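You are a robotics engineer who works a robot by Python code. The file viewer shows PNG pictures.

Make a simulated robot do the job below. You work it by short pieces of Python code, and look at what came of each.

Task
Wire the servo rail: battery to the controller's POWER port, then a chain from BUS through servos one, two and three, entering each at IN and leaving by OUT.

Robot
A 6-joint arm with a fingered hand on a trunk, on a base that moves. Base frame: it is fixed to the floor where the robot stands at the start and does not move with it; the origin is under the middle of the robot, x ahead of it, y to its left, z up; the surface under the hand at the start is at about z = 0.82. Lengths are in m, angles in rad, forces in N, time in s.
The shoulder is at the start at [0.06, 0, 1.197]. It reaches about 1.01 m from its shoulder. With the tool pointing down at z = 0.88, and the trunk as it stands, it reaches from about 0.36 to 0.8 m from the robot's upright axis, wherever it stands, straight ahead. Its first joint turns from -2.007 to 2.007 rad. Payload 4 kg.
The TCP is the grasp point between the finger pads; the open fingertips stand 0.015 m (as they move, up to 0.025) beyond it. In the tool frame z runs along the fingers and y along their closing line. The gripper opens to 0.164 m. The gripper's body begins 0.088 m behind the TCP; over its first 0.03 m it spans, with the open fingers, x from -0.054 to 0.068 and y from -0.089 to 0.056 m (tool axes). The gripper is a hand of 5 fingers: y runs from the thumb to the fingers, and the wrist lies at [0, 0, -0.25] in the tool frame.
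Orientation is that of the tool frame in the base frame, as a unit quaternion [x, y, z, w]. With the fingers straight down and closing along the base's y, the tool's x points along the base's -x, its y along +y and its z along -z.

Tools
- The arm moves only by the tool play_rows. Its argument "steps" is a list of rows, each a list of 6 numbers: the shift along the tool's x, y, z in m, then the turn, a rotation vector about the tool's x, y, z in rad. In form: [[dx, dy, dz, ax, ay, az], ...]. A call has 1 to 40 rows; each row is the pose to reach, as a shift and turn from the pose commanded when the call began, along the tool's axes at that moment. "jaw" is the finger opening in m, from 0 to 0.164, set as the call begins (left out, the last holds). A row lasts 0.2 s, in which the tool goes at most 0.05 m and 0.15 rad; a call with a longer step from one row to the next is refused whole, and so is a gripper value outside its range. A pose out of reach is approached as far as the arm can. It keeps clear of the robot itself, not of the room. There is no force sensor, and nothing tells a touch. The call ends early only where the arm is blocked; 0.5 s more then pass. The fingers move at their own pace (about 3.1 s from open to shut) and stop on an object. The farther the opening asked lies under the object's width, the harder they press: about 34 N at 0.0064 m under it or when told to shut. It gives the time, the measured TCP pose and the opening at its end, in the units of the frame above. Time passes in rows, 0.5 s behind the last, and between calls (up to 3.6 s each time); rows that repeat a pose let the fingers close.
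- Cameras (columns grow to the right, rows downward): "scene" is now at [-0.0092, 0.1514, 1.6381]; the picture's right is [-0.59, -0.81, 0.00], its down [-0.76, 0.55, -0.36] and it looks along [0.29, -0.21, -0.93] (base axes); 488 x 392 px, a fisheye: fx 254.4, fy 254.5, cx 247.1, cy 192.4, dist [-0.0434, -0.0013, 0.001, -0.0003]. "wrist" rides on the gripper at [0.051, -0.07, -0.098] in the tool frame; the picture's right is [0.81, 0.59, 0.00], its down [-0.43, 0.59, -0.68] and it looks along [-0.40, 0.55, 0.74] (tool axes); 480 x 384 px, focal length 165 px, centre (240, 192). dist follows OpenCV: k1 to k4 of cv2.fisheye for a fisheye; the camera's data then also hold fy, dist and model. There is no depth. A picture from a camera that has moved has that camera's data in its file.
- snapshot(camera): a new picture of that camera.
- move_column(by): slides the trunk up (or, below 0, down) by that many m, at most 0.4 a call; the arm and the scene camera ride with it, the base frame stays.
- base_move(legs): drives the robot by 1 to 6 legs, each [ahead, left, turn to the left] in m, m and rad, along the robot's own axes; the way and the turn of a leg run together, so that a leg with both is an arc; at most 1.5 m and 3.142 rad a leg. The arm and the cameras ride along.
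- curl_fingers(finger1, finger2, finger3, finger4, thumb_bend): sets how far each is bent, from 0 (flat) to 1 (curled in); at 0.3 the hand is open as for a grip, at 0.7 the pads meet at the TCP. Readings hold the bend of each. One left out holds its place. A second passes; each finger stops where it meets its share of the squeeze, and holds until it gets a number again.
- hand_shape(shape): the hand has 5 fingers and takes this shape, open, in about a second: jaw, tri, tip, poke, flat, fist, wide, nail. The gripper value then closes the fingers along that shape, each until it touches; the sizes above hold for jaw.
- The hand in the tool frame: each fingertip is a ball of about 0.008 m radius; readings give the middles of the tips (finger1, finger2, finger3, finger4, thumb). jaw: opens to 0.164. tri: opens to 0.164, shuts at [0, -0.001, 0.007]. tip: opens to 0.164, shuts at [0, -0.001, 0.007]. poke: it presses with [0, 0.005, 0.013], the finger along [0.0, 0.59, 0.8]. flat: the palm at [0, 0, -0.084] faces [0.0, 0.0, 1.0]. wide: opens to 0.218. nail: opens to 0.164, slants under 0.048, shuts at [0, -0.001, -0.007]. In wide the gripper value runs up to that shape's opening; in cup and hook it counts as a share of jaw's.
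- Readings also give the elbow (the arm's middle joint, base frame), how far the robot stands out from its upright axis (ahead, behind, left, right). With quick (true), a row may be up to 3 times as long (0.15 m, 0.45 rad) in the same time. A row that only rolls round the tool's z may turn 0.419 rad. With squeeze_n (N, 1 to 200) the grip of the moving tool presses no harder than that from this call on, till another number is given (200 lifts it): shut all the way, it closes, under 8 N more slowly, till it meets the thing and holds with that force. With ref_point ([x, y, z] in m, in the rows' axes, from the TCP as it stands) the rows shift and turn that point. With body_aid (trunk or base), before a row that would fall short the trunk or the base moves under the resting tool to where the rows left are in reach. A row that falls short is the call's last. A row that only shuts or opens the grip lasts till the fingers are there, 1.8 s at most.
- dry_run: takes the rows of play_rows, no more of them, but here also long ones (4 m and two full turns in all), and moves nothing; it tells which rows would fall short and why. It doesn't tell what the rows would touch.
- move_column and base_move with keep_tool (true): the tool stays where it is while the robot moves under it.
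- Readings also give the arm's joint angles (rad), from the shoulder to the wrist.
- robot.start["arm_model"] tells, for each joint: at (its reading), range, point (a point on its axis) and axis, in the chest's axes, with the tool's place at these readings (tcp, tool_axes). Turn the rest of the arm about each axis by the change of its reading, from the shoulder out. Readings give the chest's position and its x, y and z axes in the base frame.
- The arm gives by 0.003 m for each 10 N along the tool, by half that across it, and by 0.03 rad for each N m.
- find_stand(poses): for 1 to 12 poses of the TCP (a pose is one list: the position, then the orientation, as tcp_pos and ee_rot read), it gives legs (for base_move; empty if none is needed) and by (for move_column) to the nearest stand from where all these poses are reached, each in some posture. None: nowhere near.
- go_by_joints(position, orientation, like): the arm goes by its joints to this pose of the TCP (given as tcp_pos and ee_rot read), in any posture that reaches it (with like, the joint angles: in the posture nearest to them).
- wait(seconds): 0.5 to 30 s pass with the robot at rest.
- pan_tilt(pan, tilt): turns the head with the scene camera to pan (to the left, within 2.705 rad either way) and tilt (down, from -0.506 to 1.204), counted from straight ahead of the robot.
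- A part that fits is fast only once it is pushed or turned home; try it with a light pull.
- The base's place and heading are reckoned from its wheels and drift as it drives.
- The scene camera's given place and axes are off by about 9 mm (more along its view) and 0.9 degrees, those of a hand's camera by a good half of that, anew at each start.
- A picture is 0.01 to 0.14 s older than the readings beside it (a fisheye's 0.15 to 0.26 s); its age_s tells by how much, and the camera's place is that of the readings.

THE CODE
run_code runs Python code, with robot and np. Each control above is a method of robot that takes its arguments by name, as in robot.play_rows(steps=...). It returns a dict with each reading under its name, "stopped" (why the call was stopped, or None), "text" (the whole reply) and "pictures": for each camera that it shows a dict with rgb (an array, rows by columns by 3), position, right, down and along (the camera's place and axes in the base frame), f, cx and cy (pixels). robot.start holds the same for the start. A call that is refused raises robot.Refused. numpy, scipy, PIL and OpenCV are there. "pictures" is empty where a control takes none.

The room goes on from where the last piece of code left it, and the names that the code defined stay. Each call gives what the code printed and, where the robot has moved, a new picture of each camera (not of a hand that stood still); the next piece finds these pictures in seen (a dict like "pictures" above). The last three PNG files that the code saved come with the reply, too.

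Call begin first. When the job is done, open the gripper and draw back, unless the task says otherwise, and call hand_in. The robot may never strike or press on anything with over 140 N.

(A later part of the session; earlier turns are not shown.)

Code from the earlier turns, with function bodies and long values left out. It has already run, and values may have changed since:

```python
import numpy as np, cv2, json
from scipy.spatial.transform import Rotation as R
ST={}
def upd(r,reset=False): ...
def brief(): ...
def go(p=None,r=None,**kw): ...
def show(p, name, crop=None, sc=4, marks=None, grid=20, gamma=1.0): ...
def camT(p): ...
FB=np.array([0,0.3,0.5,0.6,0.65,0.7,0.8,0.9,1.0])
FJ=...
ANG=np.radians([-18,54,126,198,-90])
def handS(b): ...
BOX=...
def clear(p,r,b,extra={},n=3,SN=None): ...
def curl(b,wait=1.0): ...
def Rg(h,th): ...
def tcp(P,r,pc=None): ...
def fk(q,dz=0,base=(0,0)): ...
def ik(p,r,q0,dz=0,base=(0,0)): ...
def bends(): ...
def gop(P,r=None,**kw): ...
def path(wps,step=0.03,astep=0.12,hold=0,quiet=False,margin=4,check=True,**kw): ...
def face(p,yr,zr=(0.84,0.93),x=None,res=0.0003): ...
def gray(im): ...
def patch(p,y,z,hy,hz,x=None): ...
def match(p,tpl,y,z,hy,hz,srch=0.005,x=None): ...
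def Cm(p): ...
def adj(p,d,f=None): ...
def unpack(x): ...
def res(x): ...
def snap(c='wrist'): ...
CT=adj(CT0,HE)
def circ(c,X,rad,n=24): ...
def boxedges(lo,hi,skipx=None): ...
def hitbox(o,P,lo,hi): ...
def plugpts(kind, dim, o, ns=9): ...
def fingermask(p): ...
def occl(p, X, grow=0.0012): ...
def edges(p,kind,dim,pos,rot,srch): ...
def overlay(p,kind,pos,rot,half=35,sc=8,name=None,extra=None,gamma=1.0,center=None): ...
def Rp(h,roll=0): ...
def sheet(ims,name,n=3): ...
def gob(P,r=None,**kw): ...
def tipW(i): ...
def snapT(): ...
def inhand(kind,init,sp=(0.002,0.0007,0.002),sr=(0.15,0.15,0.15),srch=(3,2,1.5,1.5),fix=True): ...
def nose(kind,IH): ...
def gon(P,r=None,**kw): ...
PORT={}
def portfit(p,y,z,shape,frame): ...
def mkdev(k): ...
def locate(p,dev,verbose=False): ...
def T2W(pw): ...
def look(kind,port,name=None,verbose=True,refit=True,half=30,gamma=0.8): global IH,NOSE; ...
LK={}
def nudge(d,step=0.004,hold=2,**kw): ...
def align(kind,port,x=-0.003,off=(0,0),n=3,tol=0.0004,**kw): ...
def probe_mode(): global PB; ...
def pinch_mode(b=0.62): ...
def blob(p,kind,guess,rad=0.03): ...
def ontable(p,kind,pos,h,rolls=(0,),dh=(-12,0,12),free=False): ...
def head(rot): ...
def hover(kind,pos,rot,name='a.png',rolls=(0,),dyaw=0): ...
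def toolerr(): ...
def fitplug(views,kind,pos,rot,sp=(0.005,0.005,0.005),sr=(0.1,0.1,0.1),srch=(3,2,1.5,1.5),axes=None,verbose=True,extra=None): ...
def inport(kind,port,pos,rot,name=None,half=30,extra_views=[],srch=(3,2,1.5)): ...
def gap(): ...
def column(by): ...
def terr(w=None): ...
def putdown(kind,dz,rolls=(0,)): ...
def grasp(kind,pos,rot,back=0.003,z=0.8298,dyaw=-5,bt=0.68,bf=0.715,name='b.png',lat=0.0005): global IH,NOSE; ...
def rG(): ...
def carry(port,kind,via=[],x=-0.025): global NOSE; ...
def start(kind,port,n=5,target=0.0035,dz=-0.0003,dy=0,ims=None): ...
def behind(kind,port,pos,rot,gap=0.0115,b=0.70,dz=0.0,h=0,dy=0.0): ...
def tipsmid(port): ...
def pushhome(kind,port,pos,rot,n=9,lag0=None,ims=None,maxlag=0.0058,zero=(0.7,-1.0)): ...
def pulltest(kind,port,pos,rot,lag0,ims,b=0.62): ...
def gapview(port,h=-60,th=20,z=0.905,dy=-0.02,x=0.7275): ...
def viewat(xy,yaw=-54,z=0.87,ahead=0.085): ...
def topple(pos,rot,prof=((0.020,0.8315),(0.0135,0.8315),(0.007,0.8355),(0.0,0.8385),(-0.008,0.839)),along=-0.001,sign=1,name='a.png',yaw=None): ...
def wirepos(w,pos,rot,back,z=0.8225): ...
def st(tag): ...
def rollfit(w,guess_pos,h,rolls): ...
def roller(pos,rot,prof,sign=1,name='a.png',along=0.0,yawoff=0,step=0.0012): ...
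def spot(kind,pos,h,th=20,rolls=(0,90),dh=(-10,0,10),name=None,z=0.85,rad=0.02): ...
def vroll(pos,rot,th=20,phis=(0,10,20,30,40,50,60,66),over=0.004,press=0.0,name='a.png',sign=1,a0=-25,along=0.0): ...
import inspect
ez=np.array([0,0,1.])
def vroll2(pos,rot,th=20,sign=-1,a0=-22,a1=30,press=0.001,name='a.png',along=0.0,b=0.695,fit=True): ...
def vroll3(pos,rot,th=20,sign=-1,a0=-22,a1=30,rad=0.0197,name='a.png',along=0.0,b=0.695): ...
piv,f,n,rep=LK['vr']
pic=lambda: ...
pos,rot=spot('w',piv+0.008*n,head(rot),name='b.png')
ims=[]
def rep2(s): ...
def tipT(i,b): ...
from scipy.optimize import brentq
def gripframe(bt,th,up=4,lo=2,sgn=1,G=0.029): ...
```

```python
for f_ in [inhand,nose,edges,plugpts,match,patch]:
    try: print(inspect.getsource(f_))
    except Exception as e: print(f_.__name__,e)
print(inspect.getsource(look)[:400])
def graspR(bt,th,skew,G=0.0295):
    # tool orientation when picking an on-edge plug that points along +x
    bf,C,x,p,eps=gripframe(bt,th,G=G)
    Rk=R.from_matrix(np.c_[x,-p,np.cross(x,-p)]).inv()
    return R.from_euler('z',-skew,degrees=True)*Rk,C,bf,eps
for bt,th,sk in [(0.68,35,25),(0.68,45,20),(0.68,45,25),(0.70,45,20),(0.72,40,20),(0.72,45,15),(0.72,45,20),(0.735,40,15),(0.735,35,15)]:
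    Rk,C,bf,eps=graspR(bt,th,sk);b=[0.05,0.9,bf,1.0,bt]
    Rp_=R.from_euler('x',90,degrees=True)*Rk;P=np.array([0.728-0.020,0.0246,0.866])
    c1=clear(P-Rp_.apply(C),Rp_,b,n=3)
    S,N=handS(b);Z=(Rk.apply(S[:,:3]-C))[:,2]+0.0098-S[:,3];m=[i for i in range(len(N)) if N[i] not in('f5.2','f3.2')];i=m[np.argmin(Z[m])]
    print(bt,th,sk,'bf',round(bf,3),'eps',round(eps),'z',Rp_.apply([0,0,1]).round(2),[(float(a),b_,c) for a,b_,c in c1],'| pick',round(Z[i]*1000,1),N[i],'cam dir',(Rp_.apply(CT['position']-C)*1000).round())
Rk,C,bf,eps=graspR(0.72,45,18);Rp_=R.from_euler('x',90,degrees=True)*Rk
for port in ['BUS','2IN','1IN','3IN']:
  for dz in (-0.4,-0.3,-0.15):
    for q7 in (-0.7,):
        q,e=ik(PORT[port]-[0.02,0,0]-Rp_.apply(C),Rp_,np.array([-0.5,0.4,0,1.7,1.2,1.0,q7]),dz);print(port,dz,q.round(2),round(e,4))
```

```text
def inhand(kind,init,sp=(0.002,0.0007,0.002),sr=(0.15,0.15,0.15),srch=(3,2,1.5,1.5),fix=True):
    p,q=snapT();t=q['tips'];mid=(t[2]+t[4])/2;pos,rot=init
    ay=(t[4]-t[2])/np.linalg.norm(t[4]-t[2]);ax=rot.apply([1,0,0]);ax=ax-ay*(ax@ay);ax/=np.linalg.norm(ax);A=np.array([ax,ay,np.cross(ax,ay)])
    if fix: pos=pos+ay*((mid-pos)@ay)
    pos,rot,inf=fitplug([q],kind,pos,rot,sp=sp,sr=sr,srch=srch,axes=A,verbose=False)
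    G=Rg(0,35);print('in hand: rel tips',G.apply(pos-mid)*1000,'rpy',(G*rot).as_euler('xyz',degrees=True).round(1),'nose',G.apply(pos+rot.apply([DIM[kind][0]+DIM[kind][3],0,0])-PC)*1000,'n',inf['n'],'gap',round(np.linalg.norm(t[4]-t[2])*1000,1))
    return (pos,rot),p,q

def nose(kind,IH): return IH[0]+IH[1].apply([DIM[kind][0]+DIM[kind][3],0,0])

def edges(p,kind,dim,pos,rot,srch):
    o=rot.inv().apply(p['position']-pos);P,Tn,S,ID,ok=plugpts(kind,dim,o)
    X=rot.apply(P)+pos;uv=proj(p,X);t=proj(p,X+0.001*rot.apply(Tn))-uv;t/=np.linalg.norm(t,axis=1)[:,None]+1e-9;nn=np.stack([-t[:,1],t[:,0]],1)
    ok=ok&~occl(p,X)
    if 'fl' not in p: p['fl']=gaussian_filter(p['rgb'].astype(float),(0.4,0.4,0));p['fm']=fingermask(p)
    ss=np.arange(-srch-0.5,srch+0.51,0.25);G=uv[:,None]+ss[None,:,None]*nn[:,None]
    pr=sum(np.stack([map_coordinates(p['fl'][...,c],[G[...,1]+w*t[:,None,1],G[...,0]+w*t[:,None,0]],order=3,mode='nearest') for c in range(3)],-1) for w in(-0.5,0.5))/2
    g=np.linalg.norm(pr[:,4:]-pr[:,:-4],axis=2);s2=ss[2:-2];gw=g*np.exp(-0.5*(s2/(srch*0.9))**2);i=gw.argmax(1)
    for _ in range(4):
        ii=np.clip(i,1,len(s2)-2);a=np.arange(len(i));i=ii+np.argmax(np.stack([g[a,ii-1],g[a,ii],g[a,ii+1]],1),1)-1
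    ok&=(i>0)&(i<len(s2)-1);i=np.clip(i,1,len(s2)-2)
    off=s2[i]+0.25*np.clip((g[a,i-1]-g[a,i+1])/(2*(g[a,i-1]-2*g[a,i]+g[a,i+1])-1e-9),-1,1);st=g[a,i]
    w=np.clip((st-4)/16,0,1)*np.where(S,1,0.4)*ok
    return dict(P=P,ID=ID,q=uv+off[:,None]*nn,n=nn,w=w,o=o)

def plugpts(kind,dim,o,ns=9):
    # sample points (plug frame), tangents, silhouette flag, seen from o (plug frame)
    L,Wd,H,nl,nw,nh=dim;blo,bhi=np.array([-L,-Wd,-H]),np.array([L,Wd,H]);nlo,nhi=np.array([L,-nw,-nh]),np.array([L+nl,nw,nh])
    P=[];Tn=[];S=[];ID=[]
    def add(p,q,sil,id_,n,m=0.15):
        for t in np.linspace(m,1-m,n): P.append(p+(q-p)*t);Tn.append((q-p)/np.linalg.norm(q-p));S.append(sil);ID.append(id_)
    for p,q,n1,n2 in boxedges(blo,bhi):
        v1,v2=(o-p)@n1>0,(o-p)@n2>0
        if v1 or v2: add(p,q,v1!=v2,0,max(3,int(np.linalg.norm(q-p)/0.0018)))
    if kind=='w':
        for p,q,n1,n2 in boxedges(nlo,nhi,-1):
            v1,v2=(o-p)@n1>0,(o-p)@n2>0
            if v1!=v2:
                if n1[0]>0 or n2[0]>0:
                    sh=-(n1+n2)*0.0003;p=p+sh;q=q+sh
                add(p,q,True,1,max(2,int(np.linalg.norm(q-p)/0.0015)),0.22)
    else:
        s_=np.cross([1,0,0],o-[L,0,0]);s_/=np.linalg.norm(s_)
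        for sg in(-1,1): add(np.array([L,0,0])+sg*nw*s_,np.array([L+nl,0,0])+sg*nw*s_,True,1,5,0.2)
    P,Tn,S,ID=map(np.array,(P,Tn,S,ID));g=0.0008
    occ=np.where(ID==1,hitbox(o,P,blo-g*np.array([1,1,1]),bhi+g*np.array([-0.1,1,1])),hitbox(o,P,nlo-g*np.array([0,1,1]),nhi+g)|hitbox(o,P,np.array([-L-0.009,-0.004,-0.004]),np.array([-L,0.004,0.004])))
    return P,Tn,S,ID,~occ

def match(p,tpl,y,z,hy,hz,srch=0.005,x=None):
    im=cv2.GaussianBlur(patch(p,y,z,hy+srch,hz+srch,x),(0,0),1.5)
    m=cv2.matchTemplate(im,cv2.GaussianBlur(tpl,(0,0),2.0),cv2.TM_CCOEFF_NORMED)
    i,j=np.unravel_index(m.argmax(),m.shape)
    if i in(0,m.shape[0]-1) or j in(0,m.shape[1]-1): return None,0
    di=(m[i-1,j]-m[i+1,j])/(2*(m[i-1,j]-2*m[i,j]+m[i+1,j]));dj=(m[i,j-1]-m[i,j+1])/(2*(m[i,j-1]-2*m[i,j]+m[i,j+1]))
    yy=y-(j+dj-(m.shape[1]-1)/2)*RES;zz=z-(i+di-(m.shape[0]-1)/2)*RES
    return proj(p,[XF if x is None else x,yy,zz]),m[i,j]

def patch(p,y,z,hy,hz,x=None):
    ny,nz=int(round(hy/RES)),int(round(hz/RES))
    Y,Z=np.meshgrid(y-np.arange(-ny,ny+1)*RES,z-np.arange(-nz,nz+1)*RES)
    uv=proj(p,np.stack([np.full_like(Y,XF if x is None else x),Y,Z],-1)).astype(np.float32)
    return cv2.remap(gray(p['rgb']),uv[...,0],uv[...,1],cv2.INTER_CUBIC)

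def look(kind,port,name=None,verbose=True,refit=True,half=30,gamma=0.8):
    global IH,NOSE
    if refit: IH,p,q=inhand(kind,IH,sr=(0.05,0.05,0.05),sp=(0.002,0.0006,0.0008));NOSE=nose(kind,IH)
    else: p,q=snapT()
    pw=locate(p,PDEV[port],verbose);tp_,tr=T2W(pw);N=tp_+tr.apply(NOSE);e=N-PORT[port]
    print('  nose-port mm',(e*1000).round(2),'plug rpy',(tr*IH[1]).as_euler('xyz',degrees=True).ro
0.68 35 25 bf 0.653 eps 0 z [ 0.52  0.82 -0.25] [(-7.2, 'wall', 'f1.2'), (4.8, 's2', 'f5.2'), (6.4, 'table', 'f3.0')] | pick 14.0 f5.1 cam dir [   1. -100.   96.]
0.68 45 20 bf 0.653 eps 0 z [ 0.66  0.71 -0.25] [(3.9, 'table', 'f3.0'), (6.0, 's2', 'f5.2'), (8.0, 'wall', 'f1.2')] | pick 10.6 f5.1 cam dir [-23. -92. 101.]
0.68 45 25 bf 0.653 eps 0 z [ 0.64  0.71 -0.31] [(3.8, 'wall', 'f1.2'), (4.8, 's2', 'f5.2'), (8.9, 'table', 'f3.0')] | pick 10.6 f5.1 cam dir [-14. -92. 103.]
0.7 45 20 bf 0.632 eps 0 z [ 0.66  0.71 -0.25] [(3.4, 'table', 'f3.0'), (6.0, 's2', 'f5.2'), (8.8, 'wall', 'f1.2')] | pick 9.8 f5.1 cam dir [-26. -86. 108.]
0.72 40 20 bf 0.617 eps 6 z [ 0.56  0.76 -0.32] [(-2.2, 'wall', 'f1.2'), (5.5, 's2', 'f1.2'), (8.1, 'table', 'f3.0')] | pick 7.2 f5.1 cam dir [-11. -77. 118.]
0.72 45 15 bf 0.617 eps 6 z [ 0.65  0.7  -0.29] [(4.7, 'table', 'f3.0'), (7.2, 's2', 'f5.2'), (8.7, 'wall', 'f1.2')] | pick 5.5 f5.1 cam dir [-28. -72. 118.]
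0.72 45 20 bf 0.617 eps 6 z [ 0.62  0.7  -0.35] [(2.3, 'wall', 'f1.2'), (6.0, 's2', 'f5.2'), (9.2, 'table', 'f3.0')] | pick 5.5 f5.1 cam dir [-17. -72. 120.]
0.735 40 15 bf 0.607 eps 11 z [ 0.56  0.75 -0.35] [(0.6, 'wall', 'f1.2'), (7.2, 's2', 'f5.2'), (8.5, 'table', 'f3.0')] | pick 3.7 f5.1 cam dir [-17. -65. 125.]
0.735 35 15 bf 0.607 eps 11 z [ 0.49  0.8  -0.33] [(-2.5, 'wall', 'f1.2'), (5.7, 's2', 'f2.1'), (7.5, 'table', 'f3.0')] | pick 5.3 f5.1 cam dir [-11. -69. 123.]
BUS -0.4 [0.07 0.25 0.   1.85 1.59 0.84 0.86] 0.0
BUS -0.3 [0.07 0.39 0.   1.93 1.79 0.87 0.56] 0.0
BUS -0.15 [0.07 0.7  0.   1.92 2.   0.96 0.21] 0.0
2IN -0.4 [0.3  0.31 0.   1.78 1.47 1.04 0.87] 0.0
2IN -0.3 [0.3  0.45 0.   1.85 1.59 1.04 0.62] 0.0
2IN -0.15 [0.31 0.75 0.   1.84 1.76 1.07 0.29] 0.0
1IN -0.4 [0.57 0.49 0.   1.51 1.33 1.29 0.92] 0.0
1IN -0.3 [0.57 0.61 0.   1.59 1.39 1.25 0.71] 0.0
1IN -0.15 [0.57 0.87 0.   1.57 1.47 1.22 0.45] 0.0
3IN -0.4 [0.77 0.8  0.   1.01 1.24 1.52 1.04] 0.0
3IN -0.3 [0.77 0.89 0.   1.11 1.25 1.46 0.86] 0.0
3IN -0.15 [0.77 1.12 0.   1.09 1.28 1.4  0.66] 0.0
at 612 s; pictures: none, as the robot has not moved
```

```python
def clearN(p,r,b,skip=('f5.2','f3.2'),boxes=None):
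    S,N=handS(b);m=[i for i in range(len(N)) if N[i] not in skip];S=S[m];N=[N[i] for i in m]
    return clear(p,r,None,SN=(S,N),n=4)
res=[]
for bt in (0.68,0.70,0.72,0.735):
  for th in (40,45,50,55):
    for sk in (15,20,25):
        Rk,C,bf,eps=graspR(bt,th,sk)
        Rp_=R.from_euler('x',90,degrees=True)*Rk;P=np.array([0.728-0.019,0.0246,0.8655])
        best=max([(min(c[0] for c in clearN(P-Rp_.apply(C),Rp_,[b1,0.9,bf,1.0,bt]) if c[2][:2]=='f1' or c[1]!='table'),b1) for b1 in (0,0.1,0.2,0.3,0.35,0.4)])
        b=[best[1],0.9,bf,1.0,bt];c1=clearN(P-Rp_.apply(C),Rp_,b)
        S,N=handS(b);Z=(Rk.apply(S[:,:3]-C))[:,2]+0.0098-S[:,3];m=[i for i in range(len(N)) if N[i] not in('f5.2','f3.2')];i=m[np.argmin(Z[m])]
        res.append((min(c1[0][0],Z[i]*1000+3),bt,th,sk,best[1],round(bf,3),[(float(a),b_,c) for a,b_,c in c1],round(Z[i]*1000,1),N[i]))
for r_ in sorted(res,reverse=True)[:14]: print(r_)
```

```text
(np.float64(9.4), 0.68, 50, 25, 0.1, 0.653, [(9.4, 'table', 'f3.0'), (10.1, 'wall', 'f1.2'), (13.7, 's2', 'f5.1'), (29.5, 'rail', 'f2.0')], np.float64(8.1), 'f4.0')
(np.float64(8.8), 0.7, 50, 25, 0.1, 0.632, [(8.8, 'table', 'f3.0'), (9.4, 'wall', 'f1.2'), (12.8, 's2', 'f1.2'), (27.9, 'rail', 'f2.0')], np.float64(7.6), 'f4.0')
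(np.float64(6.1), 0.68, 45, 25, 0.2, 0.653, [(6.1, 's2', 'f1.2'), (7.5, 'wall', 'f1.2'), (8.4, 'table', 'f3.0'), (24.1, 'rail', 'f2.0')], np.float64(10.6), 'f5.1')
(np.float64(5.793915305287442), 0.68, 55, 25, 0.1, 0.653, [(10.3, 'table', 'f3.0'), (14.3, 's2', 'f5.1'), (16.2, 'wall', 'f1.2'), (34.7, 'rail', 'f2.0')], np.float64(2.8), 'f4.0')
(np.float64(5.254021081207348), 0.7, 55, 25, 0.1, 0.632, [(9.8, 'table', 'f3.0'), (15.1, 'wall', 'f1.2'), (15.3, 's2', 'f1.2'), (33.3, 'rail', 'f2.0')], np.float64(2.3), 'f4.0')
(np.float64(5.0), 0.72, 50, 15, 0, 0.617, [(5.0, 'table', 'f3.0'), (11.8, 'wall', 'f1.2'), (17.6, 's2', 'f1.2'), (27.2, 'rail', 'f2.0')], np.float64(3.7), 'f5.1')
(np.float64(4.9), 0.72, 50, 20, 0, 0.617, [(4.9, 'wall', 'f1.2'), (9.7, 'table', 'f3.0'), (14.6, 's2', 'f1.2'), (27.5, 'rail', 'f2.0')], np.float64(3.7), 'f5.1')
(np.float64(4.9), 0.68, 55, 20, 0.1, 0.653, [(4.9, 'table', 'f3.0'), (17.8, 's2', 'f5.1'), (20.6, 'wall', 'f1.2'), (33.5, 'rail', 'f2.0')], np.float64(2.8), 'f4.0')
(np.float64(4.7), 0.735, 45, 15, 0.1, 0.607, [(4.7, 'wall', 'f1.2'), (8.7, 's2', 'f1.2'), (8.9, 'table', 'f3.0'), (24.8, 'rail', 'f2.0')], np.float64(2.0), 'f5.1')
(np.float64(4.6), 0.7, 55, 20, 0, 0.632, [(4.6, 'table', 'f3.0'), (19.1, 's2', 'f5.1'), (19.4, 'wall', 'f1.2'), (32.4, 'rail', 'f2.0')], np.float64(2.3), 'f4.0')
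(np.float64(4.2), 0.72, 45, 15, 0, 0.617, [(4.2, 'table', 'f3.0'), (6.5, 'wall', 'f1.2'), (14.9, 's2', 'f1.2'), (22.1, 'rail', 'f2.0')], np.float64(5.5), 'f5.1')
(np.float64(4.2), 0.68, 50, 20, 0.1, 0.653, [(4.2, 'table', 'f3.0'), (14.3, 'wall', 'f1.2'), (17.1, 's2', 'f1.2'), (28.2, 'rail', 'f2.0')], np.float64(8.1), 'f4.0')
(np.float64(4.1), 0.7, 45, 25, 0.1, 0.632, [(4.1, 'wall', 'f1.2'), (7.7, 'table', 'f3.0'), (11.3, 's2', 'f1.2'), (22.4, 'rail', 'f2.0')], np.float64(9.8), 'f5.1')
(np.float64(3.8), 0.7, 50, 20, 0, 0.632, [(3.8, 'table', 'f3.0'), (12.8, 'wall', 'f1.2'), (18.6, 's2', 'f5.1'), (27.0, 'rail', 'f2.0')], np.float64(7.6), 'f4.0')
at 612 s; pictures: none, as the robot has not moved
```

```python
curl([None,None,0.62,None,0.62],0.5)
pos,rot=spot('w',pos,head(rot),rolls=(90,))
g=vroll3(pos,rot,sign=1,a1=28,name='b.png')
piv,f,n,rep=LK['vr'];ims=[];pic=lambda:ims.append(show(snap(),None,(205,130,285,210),4,grid=10))
curl([None,None,0.65,None,None],0);pic();rep('f3 open')
go(ST['cp']+0.004*n,step=0.002,quiet=True,margin=-3);pic();rep('fw')
def rollabout(i,axis,deg,d=np.zeros(3),**kw):
    t=np.array(ST['r']['fingertips'][i]);P=ST['cp']+ST['cR'].apply(t);r=R.from_rotvec(axis*np.radians(deg))*ST['cR']
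    go(P+d-r.apply(t),r,step=0.002,astep=0.05,quiet=True,margin=-3,**kw)
rollabout(4,f,-12);pic();rep('unroll')
rollabout(4,f,-12);pic();rep('unroll')
sheet(ims,'a.png',4)
```

```text
plug [0.56   0.1593 0.8262] rpy [ 90.1  -0.8 101.2] score 0.55
gap 19.0
every row is in reach
fingertips at the last pose, as now bent (base frame): [[0.56, 0.261, 0.917], [0.65, 0.188, 0.873], [0.642, 0.208, 0.835], [0.66, 0.221, 0.899], [0.629, 0.2, 0.845]] [(np.float64(4.5), 'table', 'f3.2'), (np.float64(6.3), 'wall', 'wrist'), (np.float64(33.9), 'ctl', 'palm')]
err [-0.2018  0.4988  2.7329]
above [-22.   25.4] [-4.  31.4] 19.0 err [ 0.8 -0.   2.4]
-22 [-21.5  18. ] [-4.5 24.6] 18.3 err [ 1.4 -0.6  4. ]
-22 [-18.8  18.4] [-3.1 24.6] 16.9 err [ 1.1 -0.9  5.1]
-22 [-15.9  16.2] [ 4.8 19.3] 21.1 err [-1.7 -0.6  3.6]
-10 [-11.4  24.4] [ 2.3 19.5] 14.6 err [ 1.1 -0.4  3.8]
3 [-3.3 24.8] [ 8.8 18.6] 13.6 err [0.  0.7 4.4]
16 [-0.6 23.1] [10.5 15.1] 13.8 err [ 0.9 -0.6  3. ]
28 [ 3.6 22. ] [13.8 13.1] 13.7 err [-0.3 -0.9  3.2]
f3 open [ 3.3 22.4] [29.1  8.3] 29.7 err [-0.2 -1.1  3.6]
Traceback (most recent call last):
  File "code99", line 6, in <module>
    go(ST['cp']+0.004*n,step=0.002,quiet=True,margin=-3);pic();rep('fw')
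    ~~^^^^^^^^^^^^^^^^^^^^^^^^^^^^^^^^^^^^^^^^^^^^^^^^^^
  File "code4", line 48, in go
    return path([(ST['cp'] if p is None else p,ST['cR'] if r is None else r)],**kw)
  File "code23", line 5, in path
    if c[0]<margin: raise RuntimeError('clearance %s'%(c,))
                    ^^^^^^^^^^^^^^^^^^^^^^^^^^^^^^^^^^^^^^^
RuntimeError: clearance (np.float64(-4.7), 'table', 'f3.2')
at 629 s; pictures: scene, wrist, b.png
```

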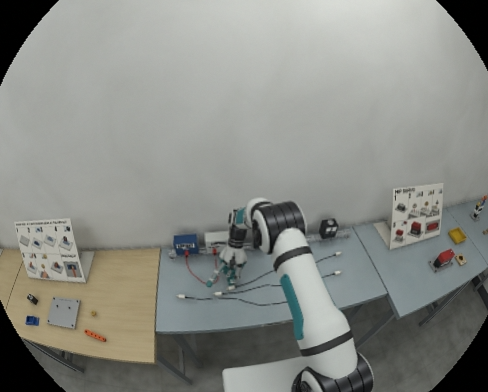

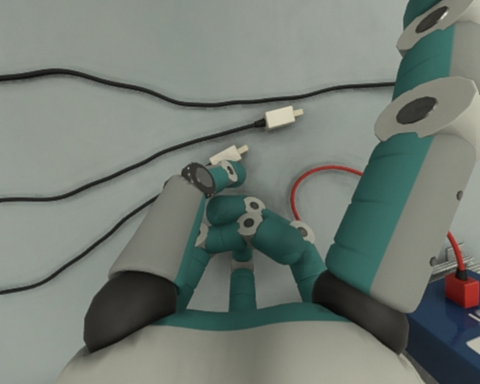

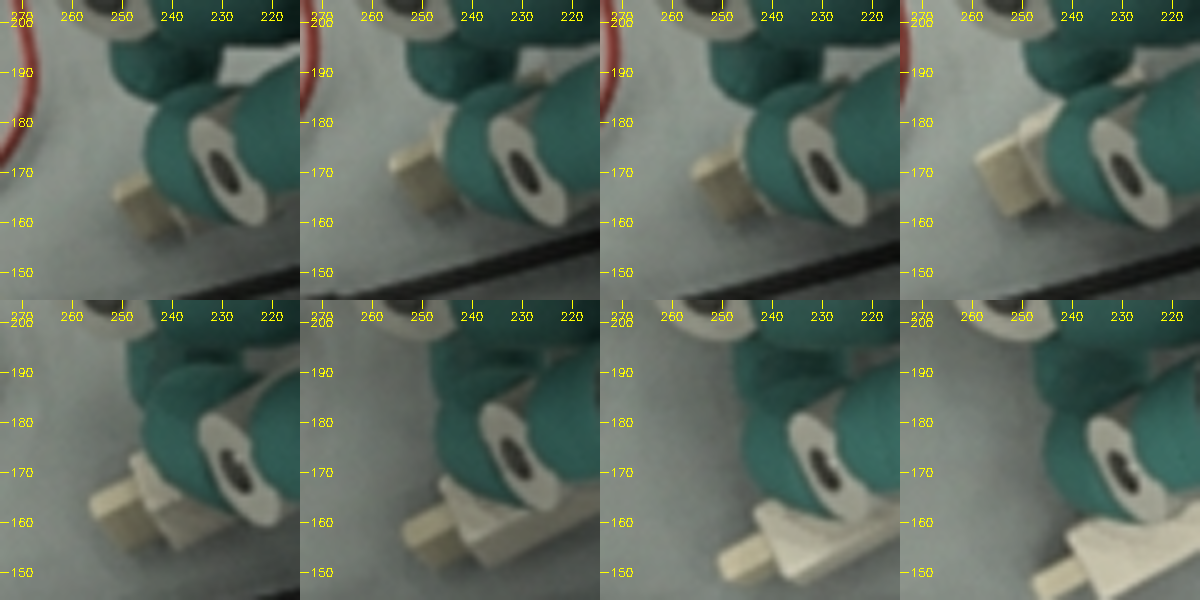

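```python
go(ST['cp']+0.03*ez-0.01*n,quiet=True,margin=-6,step=0.006)
go(ST['cp']+0.01*ez,Rg(head(rot),20),quiet=True)
curl([None,None,0.5,None,0.5],0.5);curl([None,0,None,None,None],3.0);curl([None,None,0.62,None,0.62],0.5);print(ST['r']['bend'])
pos,rot=spot('w',pos,head(rot),rolls=(90,))
g=vroll3(pos,rot,sign=1,a1=26,name='b.png')
```

```text
[0.0, 0.0, 0.62, 1.0, 0.61]
plug [0.5531 0.158  0.8262] rpy [ 90.5  -0.6 103.1] score 0.54
gap 19.3
every row is in reach
fingertips at the last pose, as now bent (base frame): [[0.55, 0.255, 0.916], [0.656, 0.318, 0.855], [0.636, 0.205, 0.837], [0.649, 0.218, 0.893], [0.621, 0.197, 0.844]] [(np.float64(5.1), 'table', 'f3.2'), (np.float64(19.4), 'wall', 'wrist'), (np.float64(42.7), 'ctl', 'palm')]
err [-0.5391 -0.6546  3.8339]
above [-23.4  26.2] [-5.8 33.9] 19.3 err [-0.6 -1.5  4. ]
-22 [-21.2  17. ] [-4.3 24.8] 18.6 err [ 0.2 -1.1  5.1]
-22 [-18.2  14.5] [ 7.2 20.2] 26.3 err [ 0.3 -1.   3.3]
-22 [-15.4  15.3] [-0.2 19.7] 16.3 err [-0.4 -1.6  2.9]
-10 [-10.9  18.5] [ 4.7 20.5] 16.2 err [ 0.5 -1.3  3.3]
2 [-5.3 21.2] [10.3 19.8] 16.2 err [ 1.2 -0.5  3.8]
14 [-2.5 20.1] [14.7 16.6] 18.3 err [0.4 0.6 3. ]
26 [ 1.9 21.4] [17.6 13.9] 18.2 err [ 1.8 -0.5  2.9]
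at 654 s; pictures: scene, wrist, b.png
```

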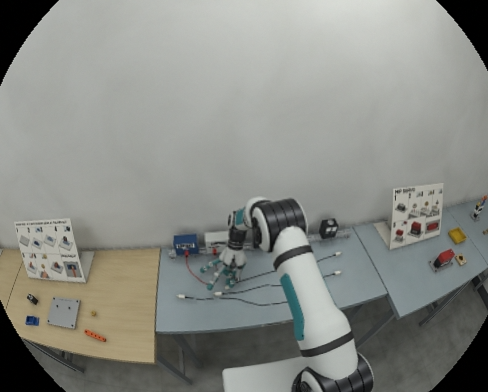

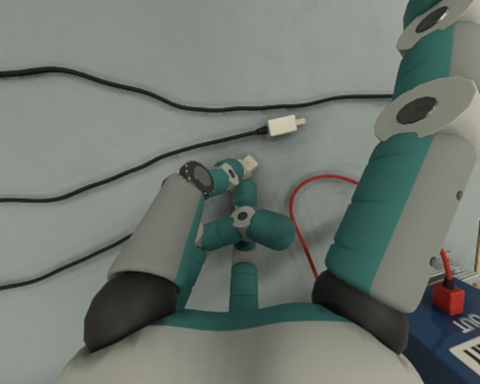

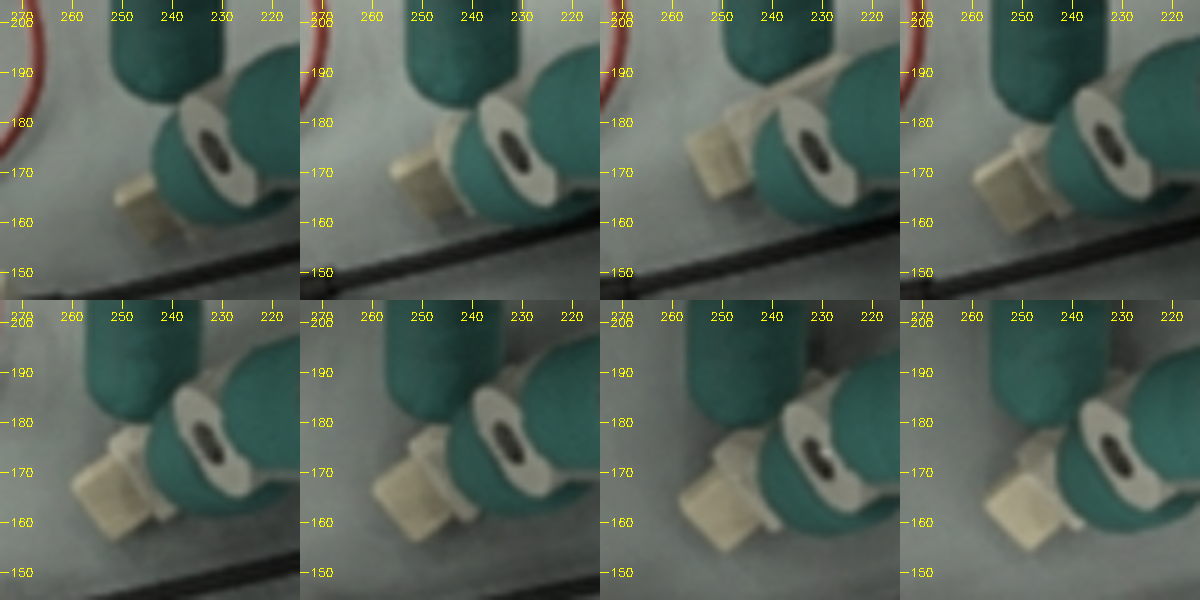

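```python
piv,f,n,rep=LK['vr'];ims=[];pic=lambda:ims.append(show(snap(),None,(205,130,285,210),4,grid=10))
def rollabout(i,axis,deg,d=np.zeros(3),**kw):
    t=np.array(ST['r']['fingertips'][i]);P=ST['cp']+ST['cR'].apply(t);r=R.from_rotvec(axis*np.radians(deg))*ST['cR']
    go(P+d-r.apply(t),r,step=0.002,astep=0.05,quiet=True,margin=-8,**kw)
go(ST['cp']+0.002*n,step=0.002,quiet=True,margin=-8);pic();rep('fw')
curl([None,None,0.66,None,None],0);pic();rep('f3 open')
go(ST['cp']+0.003*n,step=0.002,quiet=True,margin=-8);pic();rep('fw')
rollabout(4,f,-10,0.001*n);pic();rep('unroll')
sheet(ims,'a.png',4)
```

```text
fw [ 1.6 23. ] [17.3 15.5] 18.2 err [-0.8 -2.7  4.5]
f3 open [ 1.8 22.7] [24.  10.7] 25.4 err [-0.9 -2.5  4.3]
fw [ 5.8 21.3] [26.9  9.7] 24.1 err [ 2.8 -2.7  3.3]
unroll [ 8.5 19.6] [31.9 12.2] 24.5 err [ 0.5 -1.   1.7]
at 658 s; pictures: scene, wrist, a.png
```

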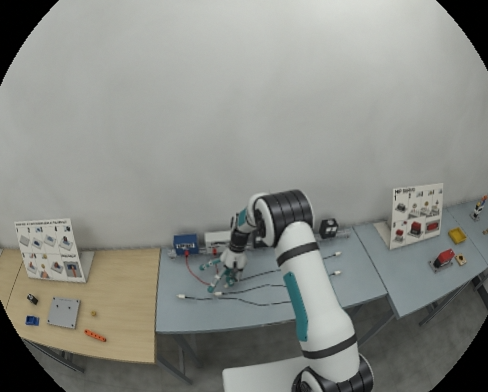

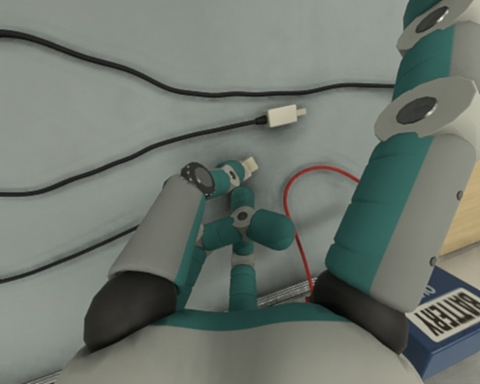

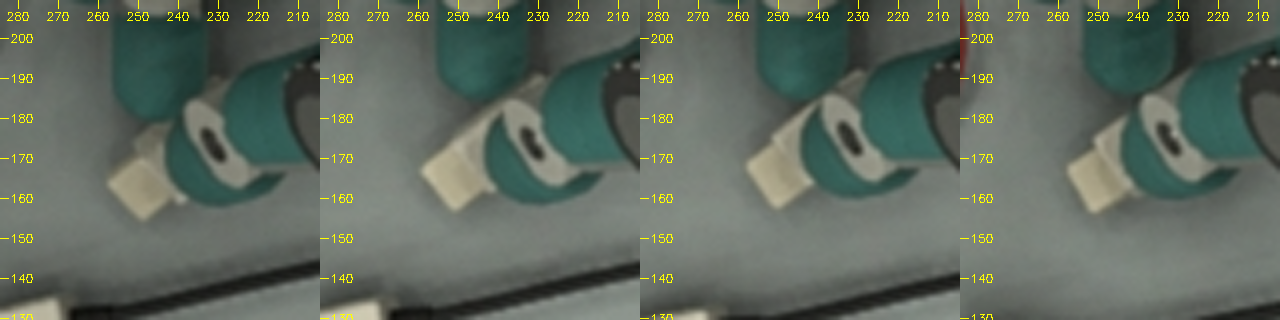

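```python
s0=snap('scene');ims=[];pic=lambda:ims.append(show(snap(),None,(205,130,285,210),4,grid=10))
rollabout(4,f,-6,0.001*n);pic();rep('unroll')
for d in ([0.012,0.008,0],[0.012,0.008,0],[0.012,0.004,0],[0.012,0.0,0]):
    go(ST['cp']+np.array(d),step=0.003,quiet=True,margin=-8);pic();rep('drag')
s1=snap('scene')
sheet(ims,'a.png',4)
A=[cv2.resize(s['rgb'][240:320,160:360],None,fx=6,fy=6,interpolation=cv2.INTER_CUBIC) for s in (s0,s1)];sheet(A,'b.png',1)
```

```text
unroll [10.5 20.9] [33.5 16.4] 23.5 err [-0.4 -0.   2.9]
drag [24.9 22.6] [48.7 17.2] 24.5 err [ 1.  -0.3  3.8]
drag [36.8 21. ] [61.4 16.7] 25.0 err [ 1.  -1.1  3.2]
drag [50.3 21.2] [74.8 16.9] 25.0 err [-0.2 -0.3  3.4]
drag [60.6 19.2] [86.5 14.9] 26.3 err [-0.9 -0.3  1.4]
at 664 s; pictures: scene, wrist, a.png, b.png
```

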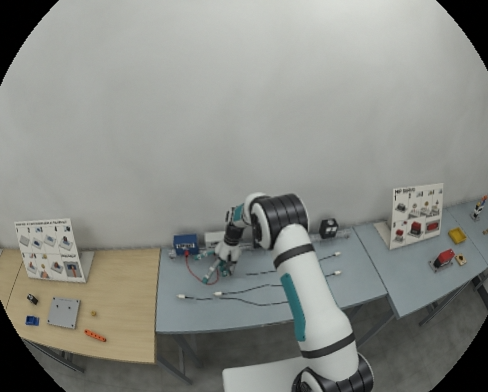

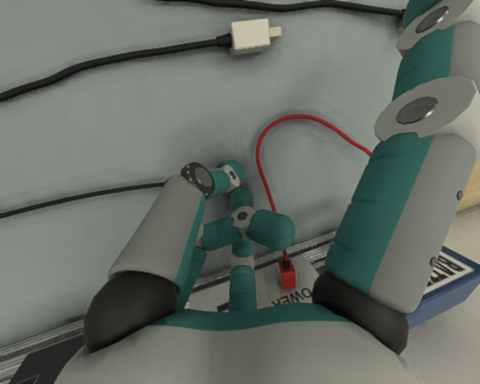

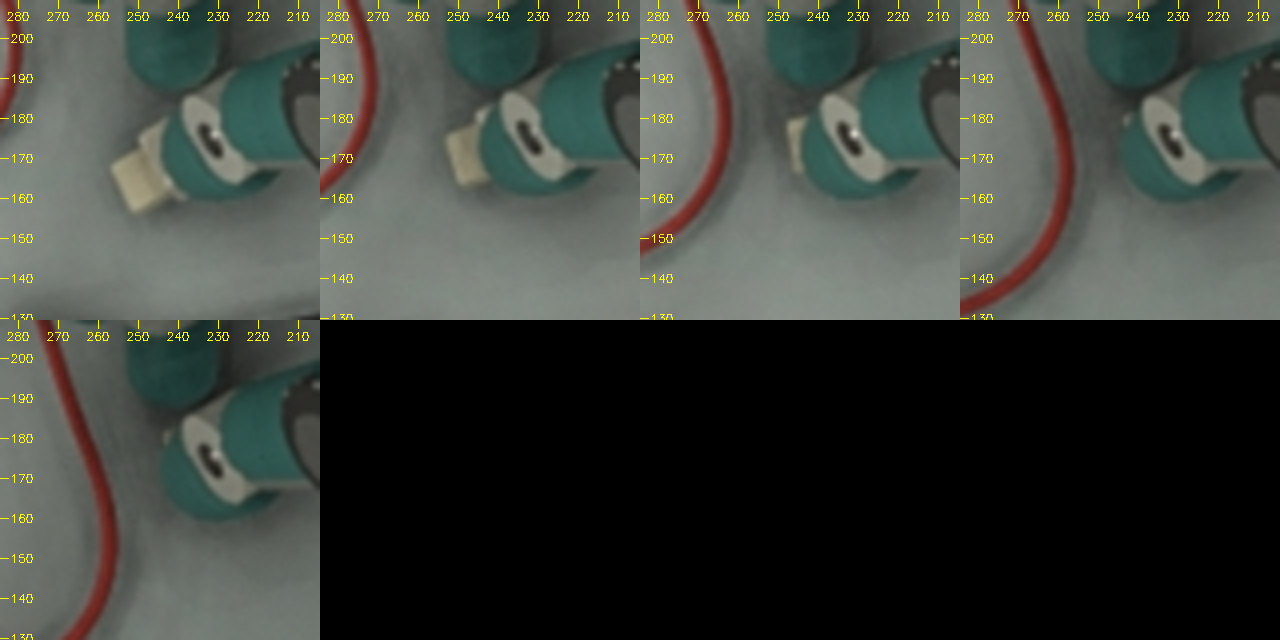

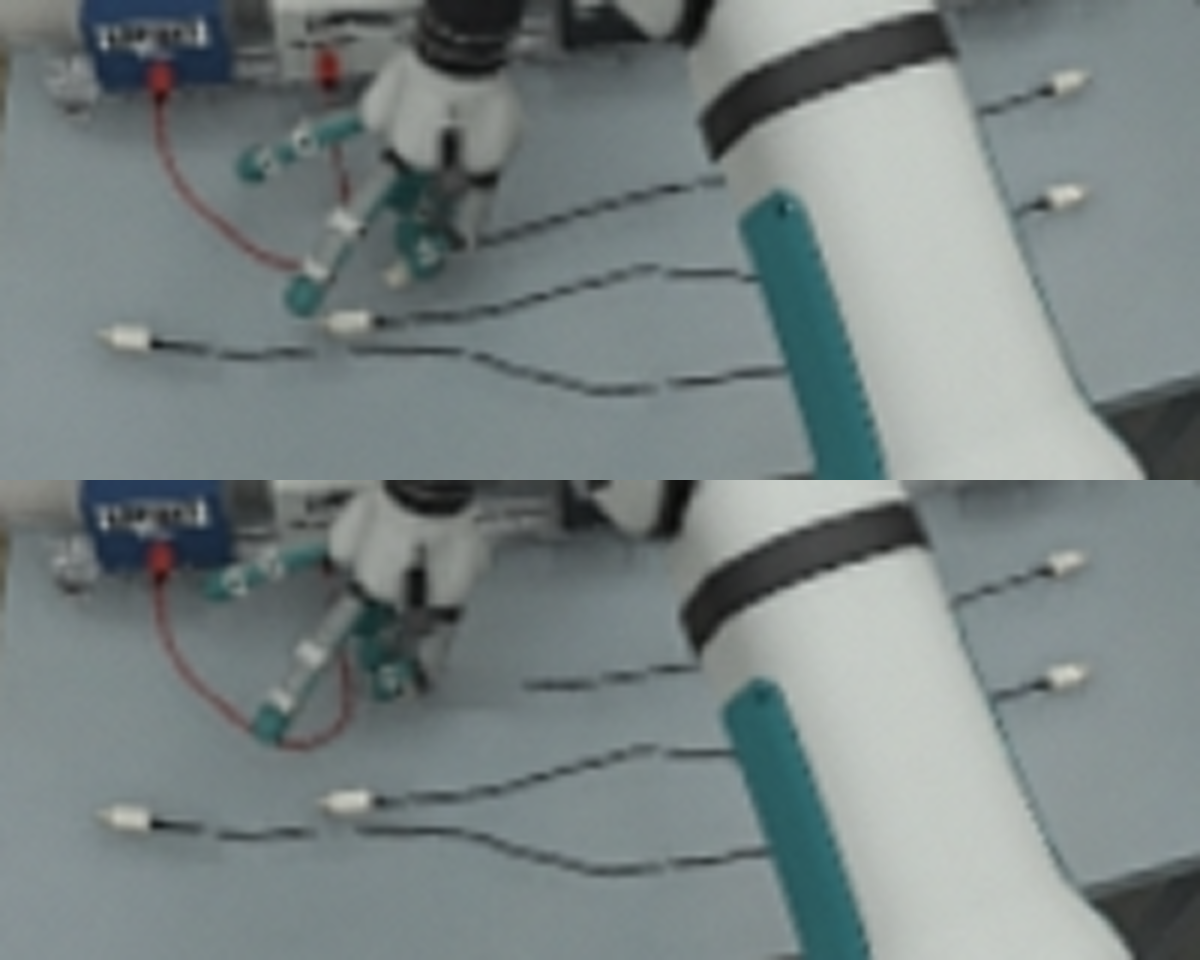

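```python
upd(robot.wait(seconds=20));ims=[];pic=lambda:ims.append(show(snap(),None,(195,130,275,210),4,grid=10));pic()
for k in range(3):
    go(ST['cp']+0.003*ez-0.002*f,step=0.002,quiet=True,margin=-8);pic();rep('up')
g=tipW(4)-0.005*f
go(ST['cp']+0.015*ez-0.01*f,quiet=True,margin=-8);pic();sheet(ims,'a.png',4)
curl([None,None,.62,None,.62],0)
pos,rot=spot('w',g,92,name='b.png')
```

```text
up [60.9 23.8] [85.7 19.1] 25.3 err [ 0.1 -1.1  2.6]
up [61.4 27. ] [86.2 22.3] 25.3 err [ 1.3 -0.7  2.8]
up [61.  29.4] [85.7 24.7] 25.3 err [ 1.  -1.1  2.2]
plug [0.6136 0.1727 0.8262] rpy [90.3 -0.7 82.2] score 0.55
at 689 s; pictures: scene, wrist, a.png, b.png
```

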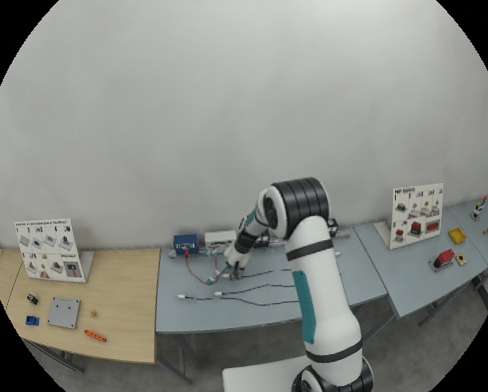

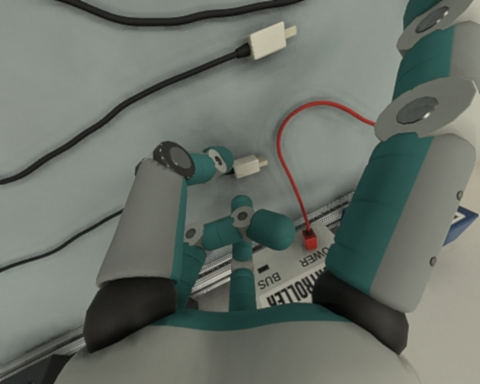

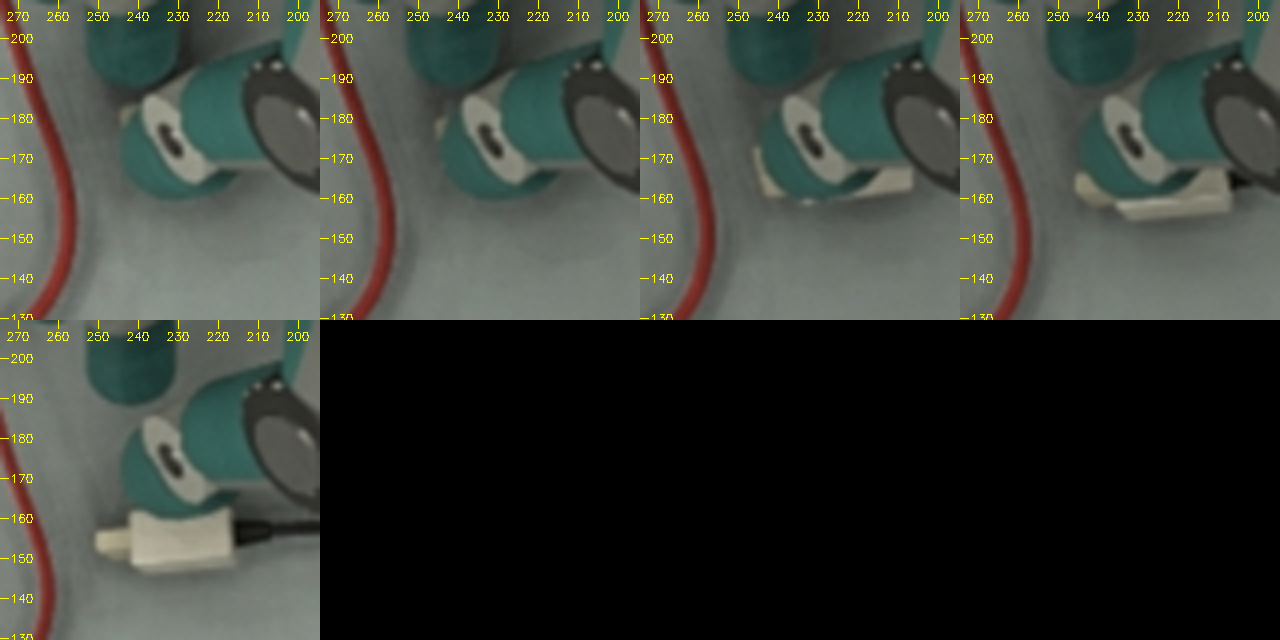

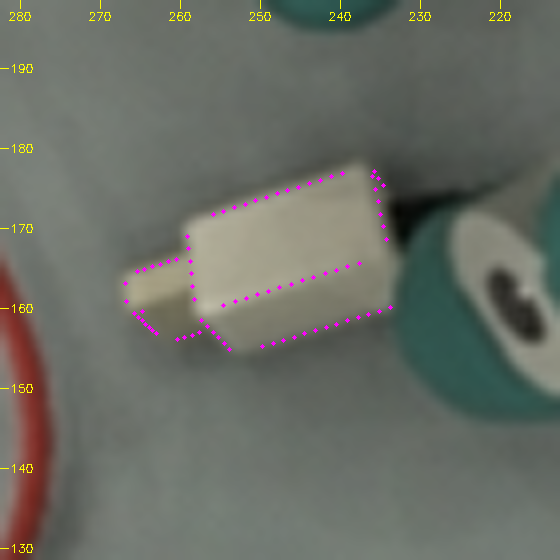

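```python
nudge([-0.01,0,0.03]);column(-0.16)
curl([None,None,0.5,None,0.5],0.5);curl([None,0.88,None,None,None],4.0)
BT=0.735
curl([None,None,0.55,None,None],0.5);curl([None,None,None,None,BT],2.0);print(ST['r']['bend'],(np.array(ST['r']['fingertips'])*1000).round(1).tolist())
def setgrip(U,th,skew=0,G=0.0285):
    global GF
    bf=brentq(lambda b:np.linalg.norm(tipT(2,b)-U)-G,0.35,0.69);L=tipT(2,bf)
    p=(L-U)/np.linalg.norm(L-U);d=np.array([0,0,1.])-p[2]*p;d/=np.linalg.norm(d);s=np.cross(p,d)
    x=np.cos(np.radians(th))*s+np.sin(np.radians(th))*d
    Rk=R.from_euler('z',-skew,degrees=True)*R.from_matrix(np.c_[x,-p,np.cross(x,-p)]).inv()
    GF=dict(U=U,L=L,C=(U+L)/2,bf=bf,Rk=Rk,Rp=R.from_euler('x',90,degrees=True)*Rk,eps=np.degrees(np.arcsin(p[2])),th=th)
    b=bends();b[2]=bf;P=np.array([0.728-0.019,0.0246,0.8655])
    S,N=handS(b);Z=(Rk.apply(S[:,:3]-GF['C']))[:,2]+0.0098-S[:,3];m=[i for i in range(len(N)) if N[i] not in('f5.2','f3.2')];i=m[np.argmin(Z[m])]
    print('bf',round(bf,3),'eps',round(GF['eps'],1),'port',[(float(a),b_,c) for a,b_,c in clearN(P-GF['Rp'].apply(GF['C']),GF['Rp'],b)],'pick',round(Z[i]*1000,1),N[i])
U=np.array(ST['r']['fingertips'][4])
for th in (35,40,45):
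    for sk in (0,6): print(th,sk,end=' ');setgrip(U,th,sk)
setgrip(U,40,4)
Rz=lambda h:R.from_euler('z',h,degrees=True)
def goc(P,r=None,**kw):
    r=ST['cR'] if r is None else r
    return go(tcp(P,r,GF['C']),r,**kw)
def fl(h): f=np.array([np.cos(np.radians(h)),np.sin(np.radians(h)),0]);return f,np.array([-f[1],f[0],0])
h=head(rot);f,l=fl(h)
goc(np.r_[pos[:2],0.875]-0.012*f,Rz(h)*GF['Rk'],quiet=True)
goc(np.r_[pos[:2],0.848]-0.02*f+0.004*l,hold=3)
w=snap();pos,rot=ontable(w,'w',pos,h,rolls=(90,),dh=(0,-5,5));overlay(w,'w',pos,rot,35,10,'a.png')
```

```text
chest [0.1377, -0.1241, 1.0436] []
t 695.3 p [0.5998 0.1584 0.8905] err [ 0.     0.001 -0.001] rerr [0. 0. 0.] w 0.0988 stop None J [-0.131, 0.482, 0.0, 1.731, 0.435, 0.942, -0.478]
[0.0, 0.86, 0.55, 1.0, 0.74] [[111.6, -36.4, -11.5], [-9.7, -11.3, -20.0], [-23.3, 30.4, 6.8], [19.7, 6.5, -48.2], [0.0, -3.2, 3.8]]
35 0 bf 0.613 eps 5.7 port [(-7.8, 'table', 'f3.0'), (7.1, 's2', 'f2.1'), (13.5, 'rail', 'f2.0'), (24.5, 'wall', 'f1.2')] pick 8.8 f5.1
35 6 bf 0.613 eps 5.7 port [(-4.2, 'table', 'f3.0'), (6.8, 's2', 'f2.1'), (13.1, 'rail', 'f2.0'), (14.1, 'wall', 'f1.2')] pick 8.8 f5.1
40 0 bf 0.613 eps 5.7 port [(-7.8, 'table', 'f3.0'), (11.7, 's2', 'f2.1'), (17.1, 'rail', 'f2.0'), (28.9, 'wall', 'f1.2')] pick 7.0 f5.1
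40 6 bf 0.613 eps 5.7 port [(-3.8, 'table', 'f3.0'), (11.4, 's2', 'f2.1'), (17.1, 'rail', 'f2.0'), (18.5, 'wall', 'f1.2')] pick 7.0 f5.1
45 0 bf 0.613 eps 5.7 port [(-7.8, 'table', 'f3.0'), (16.3, 's2', 'f2.1'), (21.2, 'rail', 'f2.0'), (33.8, 'wall', 'f1.2')] pick 5.1 f5.1
45 6 bf 0.613 eps 5.7 port [(-3.5, 'table', 'f3.0'), (15.9, 's2', 'f2.1'), (21.5, 'rail', 'f2.0'), (23.4, 'wall', 'f1.2')] pick 5.1 f5.1
bf 0.613 eps 5.7 port [(-5.2, 'table', 'f3.0'), (11.5, 's2', 'f2.1'), (17.1, 'rail', 'f2.0'), (21.9, 'wall', 'f1.2')] pick 7.0 f5.1
t 708.8 p [0.5953 0.1546 0.8498] err [ 0.0003  0.0001 -0.0024] rerr [ 0.0059 -0.0022 -0.0026] w 0.1025 stop None J [-0.003, 0.485, 0.0, 2.005, 1.147, 0.733, -1.239]
plug [0.6139 0.1728 0.8258] rpy [89.1  0.4 80.9] score 0.3
at 709 s; pictures: scene, wrist, a.png
```

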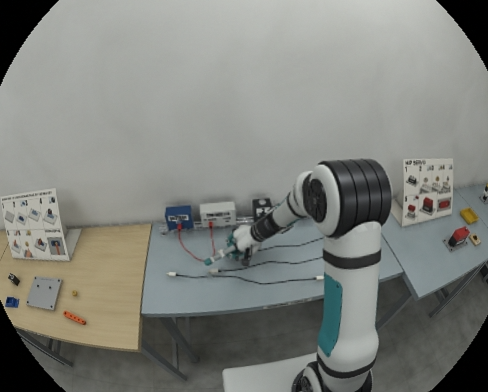

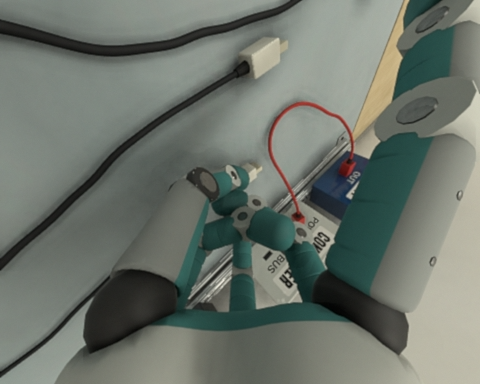

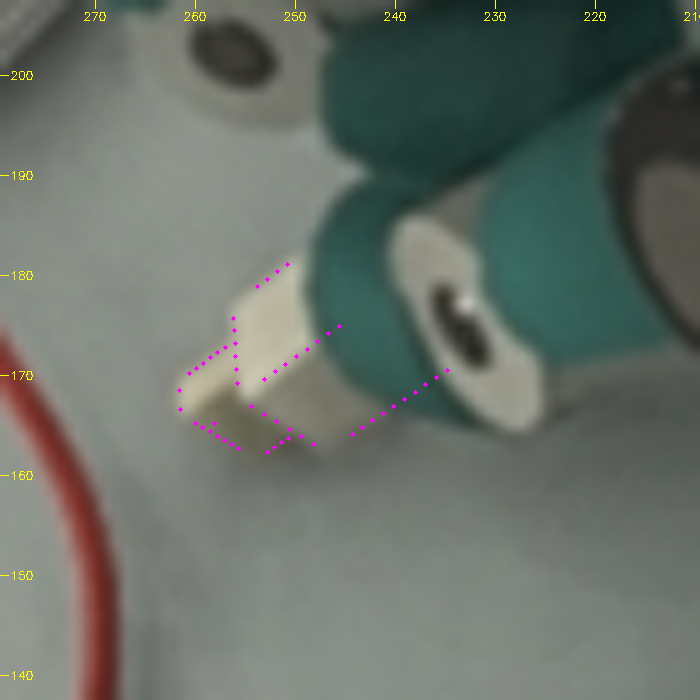

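```python
nudge([0,0,0.02]);ims=[]
curl([None,None,0.52,None,None],0)
for b in (0.75,0.76,0.77):
    curl([None,None,None,None,b],1.0);t=np.array(ST['r']['fingertips']);print(b,ST['r']['bend'],(t*1000).round(1).tolist()[1:],np.round(bends(),3))
    for th in (35,40): print('   ',th,end=' ');setgrip(t[4],th,4)
    ims.append(show(snap(),None,(180,140,310,260),4))
sheet(ims,'a.png',3)
```

```text
0.75 [0.0, 0.86, 0.52, 1.0, 0.75] [[-9.7, -11.3, -20.0], [-26.6, 36.0, 6.9], [19.7, 6.5, -48.2], [0.2, -1.6, 4.0]] [0.   0.86 0.52 1.   0.73]
    35 bf 0.606 eps 5.2 port [(-5.8, 'table', 'f3.0'), (6.9, 's2', 'f2.1'), (15.1, 'rail', 'f2.0'), (21.3, 'wall', 'f1.2')] pick 8.5 f5.1
    40 bf 0.606 eps 5.2 port [(-5.6, 'table', 'f3.0'), (11.5, 's2', 'f2.1'), (18.8, 'rail', 'f2.0'), (25.5, 'wall', 'f1.2')] pick 6.5 f5.1
0.76 [0.0, 0.86, 0.52, 1.0, 0.74] [[-9.4, -10.4, -20.6], [-26.6, 36.0, 6.9], [19.7, 6.5, -48.2], [-0.1, -0.1, 2.0]] [0.   0.86 0.52 1.   0.74]
    35 bf 0.6 eps 9.1 port [(-1.8, 'table', 'f3.0'), (5.3, 's2', 'f2.1'), (18.3, 'wall', 'f1.2'), (19.1, 'rail', 'f2.0')] pick 5.8 f5.1
    40 bf 0.6 eps 9.1 port [(-1.5, 'table', 'f3.0'), (9.8, 's2', 'f2.1'), (21.8, 'wall', 'f1.2'), (22.1, 'rail', 'f2.0')] pick 4.0 f5.1
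0.77 [0.0, 0.86, 0.52, 1.0, 0.75] [[-10.7, -10.3, -21.6], [-26.6, 36.0, 6.9], [19.7, 6.5, -48.2], [0.2, 0.1, 2.2]] [0.   0.87 0.52 1.   0.74]
    35 bf 0.6 eps 8.7 port [(-2.2, 'table', 'f3.0'), (5.9, 's2', 'f2.1'), (19.6, 'rail', 'f2.0'), (19.9, 'wall', 'f1.2')] pick 5.8 f5.1
    40 bf 0.6 eps 8.7 port [(-1.9, 'table', 'f3.0'), (10.5, 's2', 'f2.1'), (22.6, 'rail', 'f2.0'), (23.4, 'wall', 'f1.2')] pick 3.9 f5.1
at 717 s; pictures: scene, wrist, a.png
```

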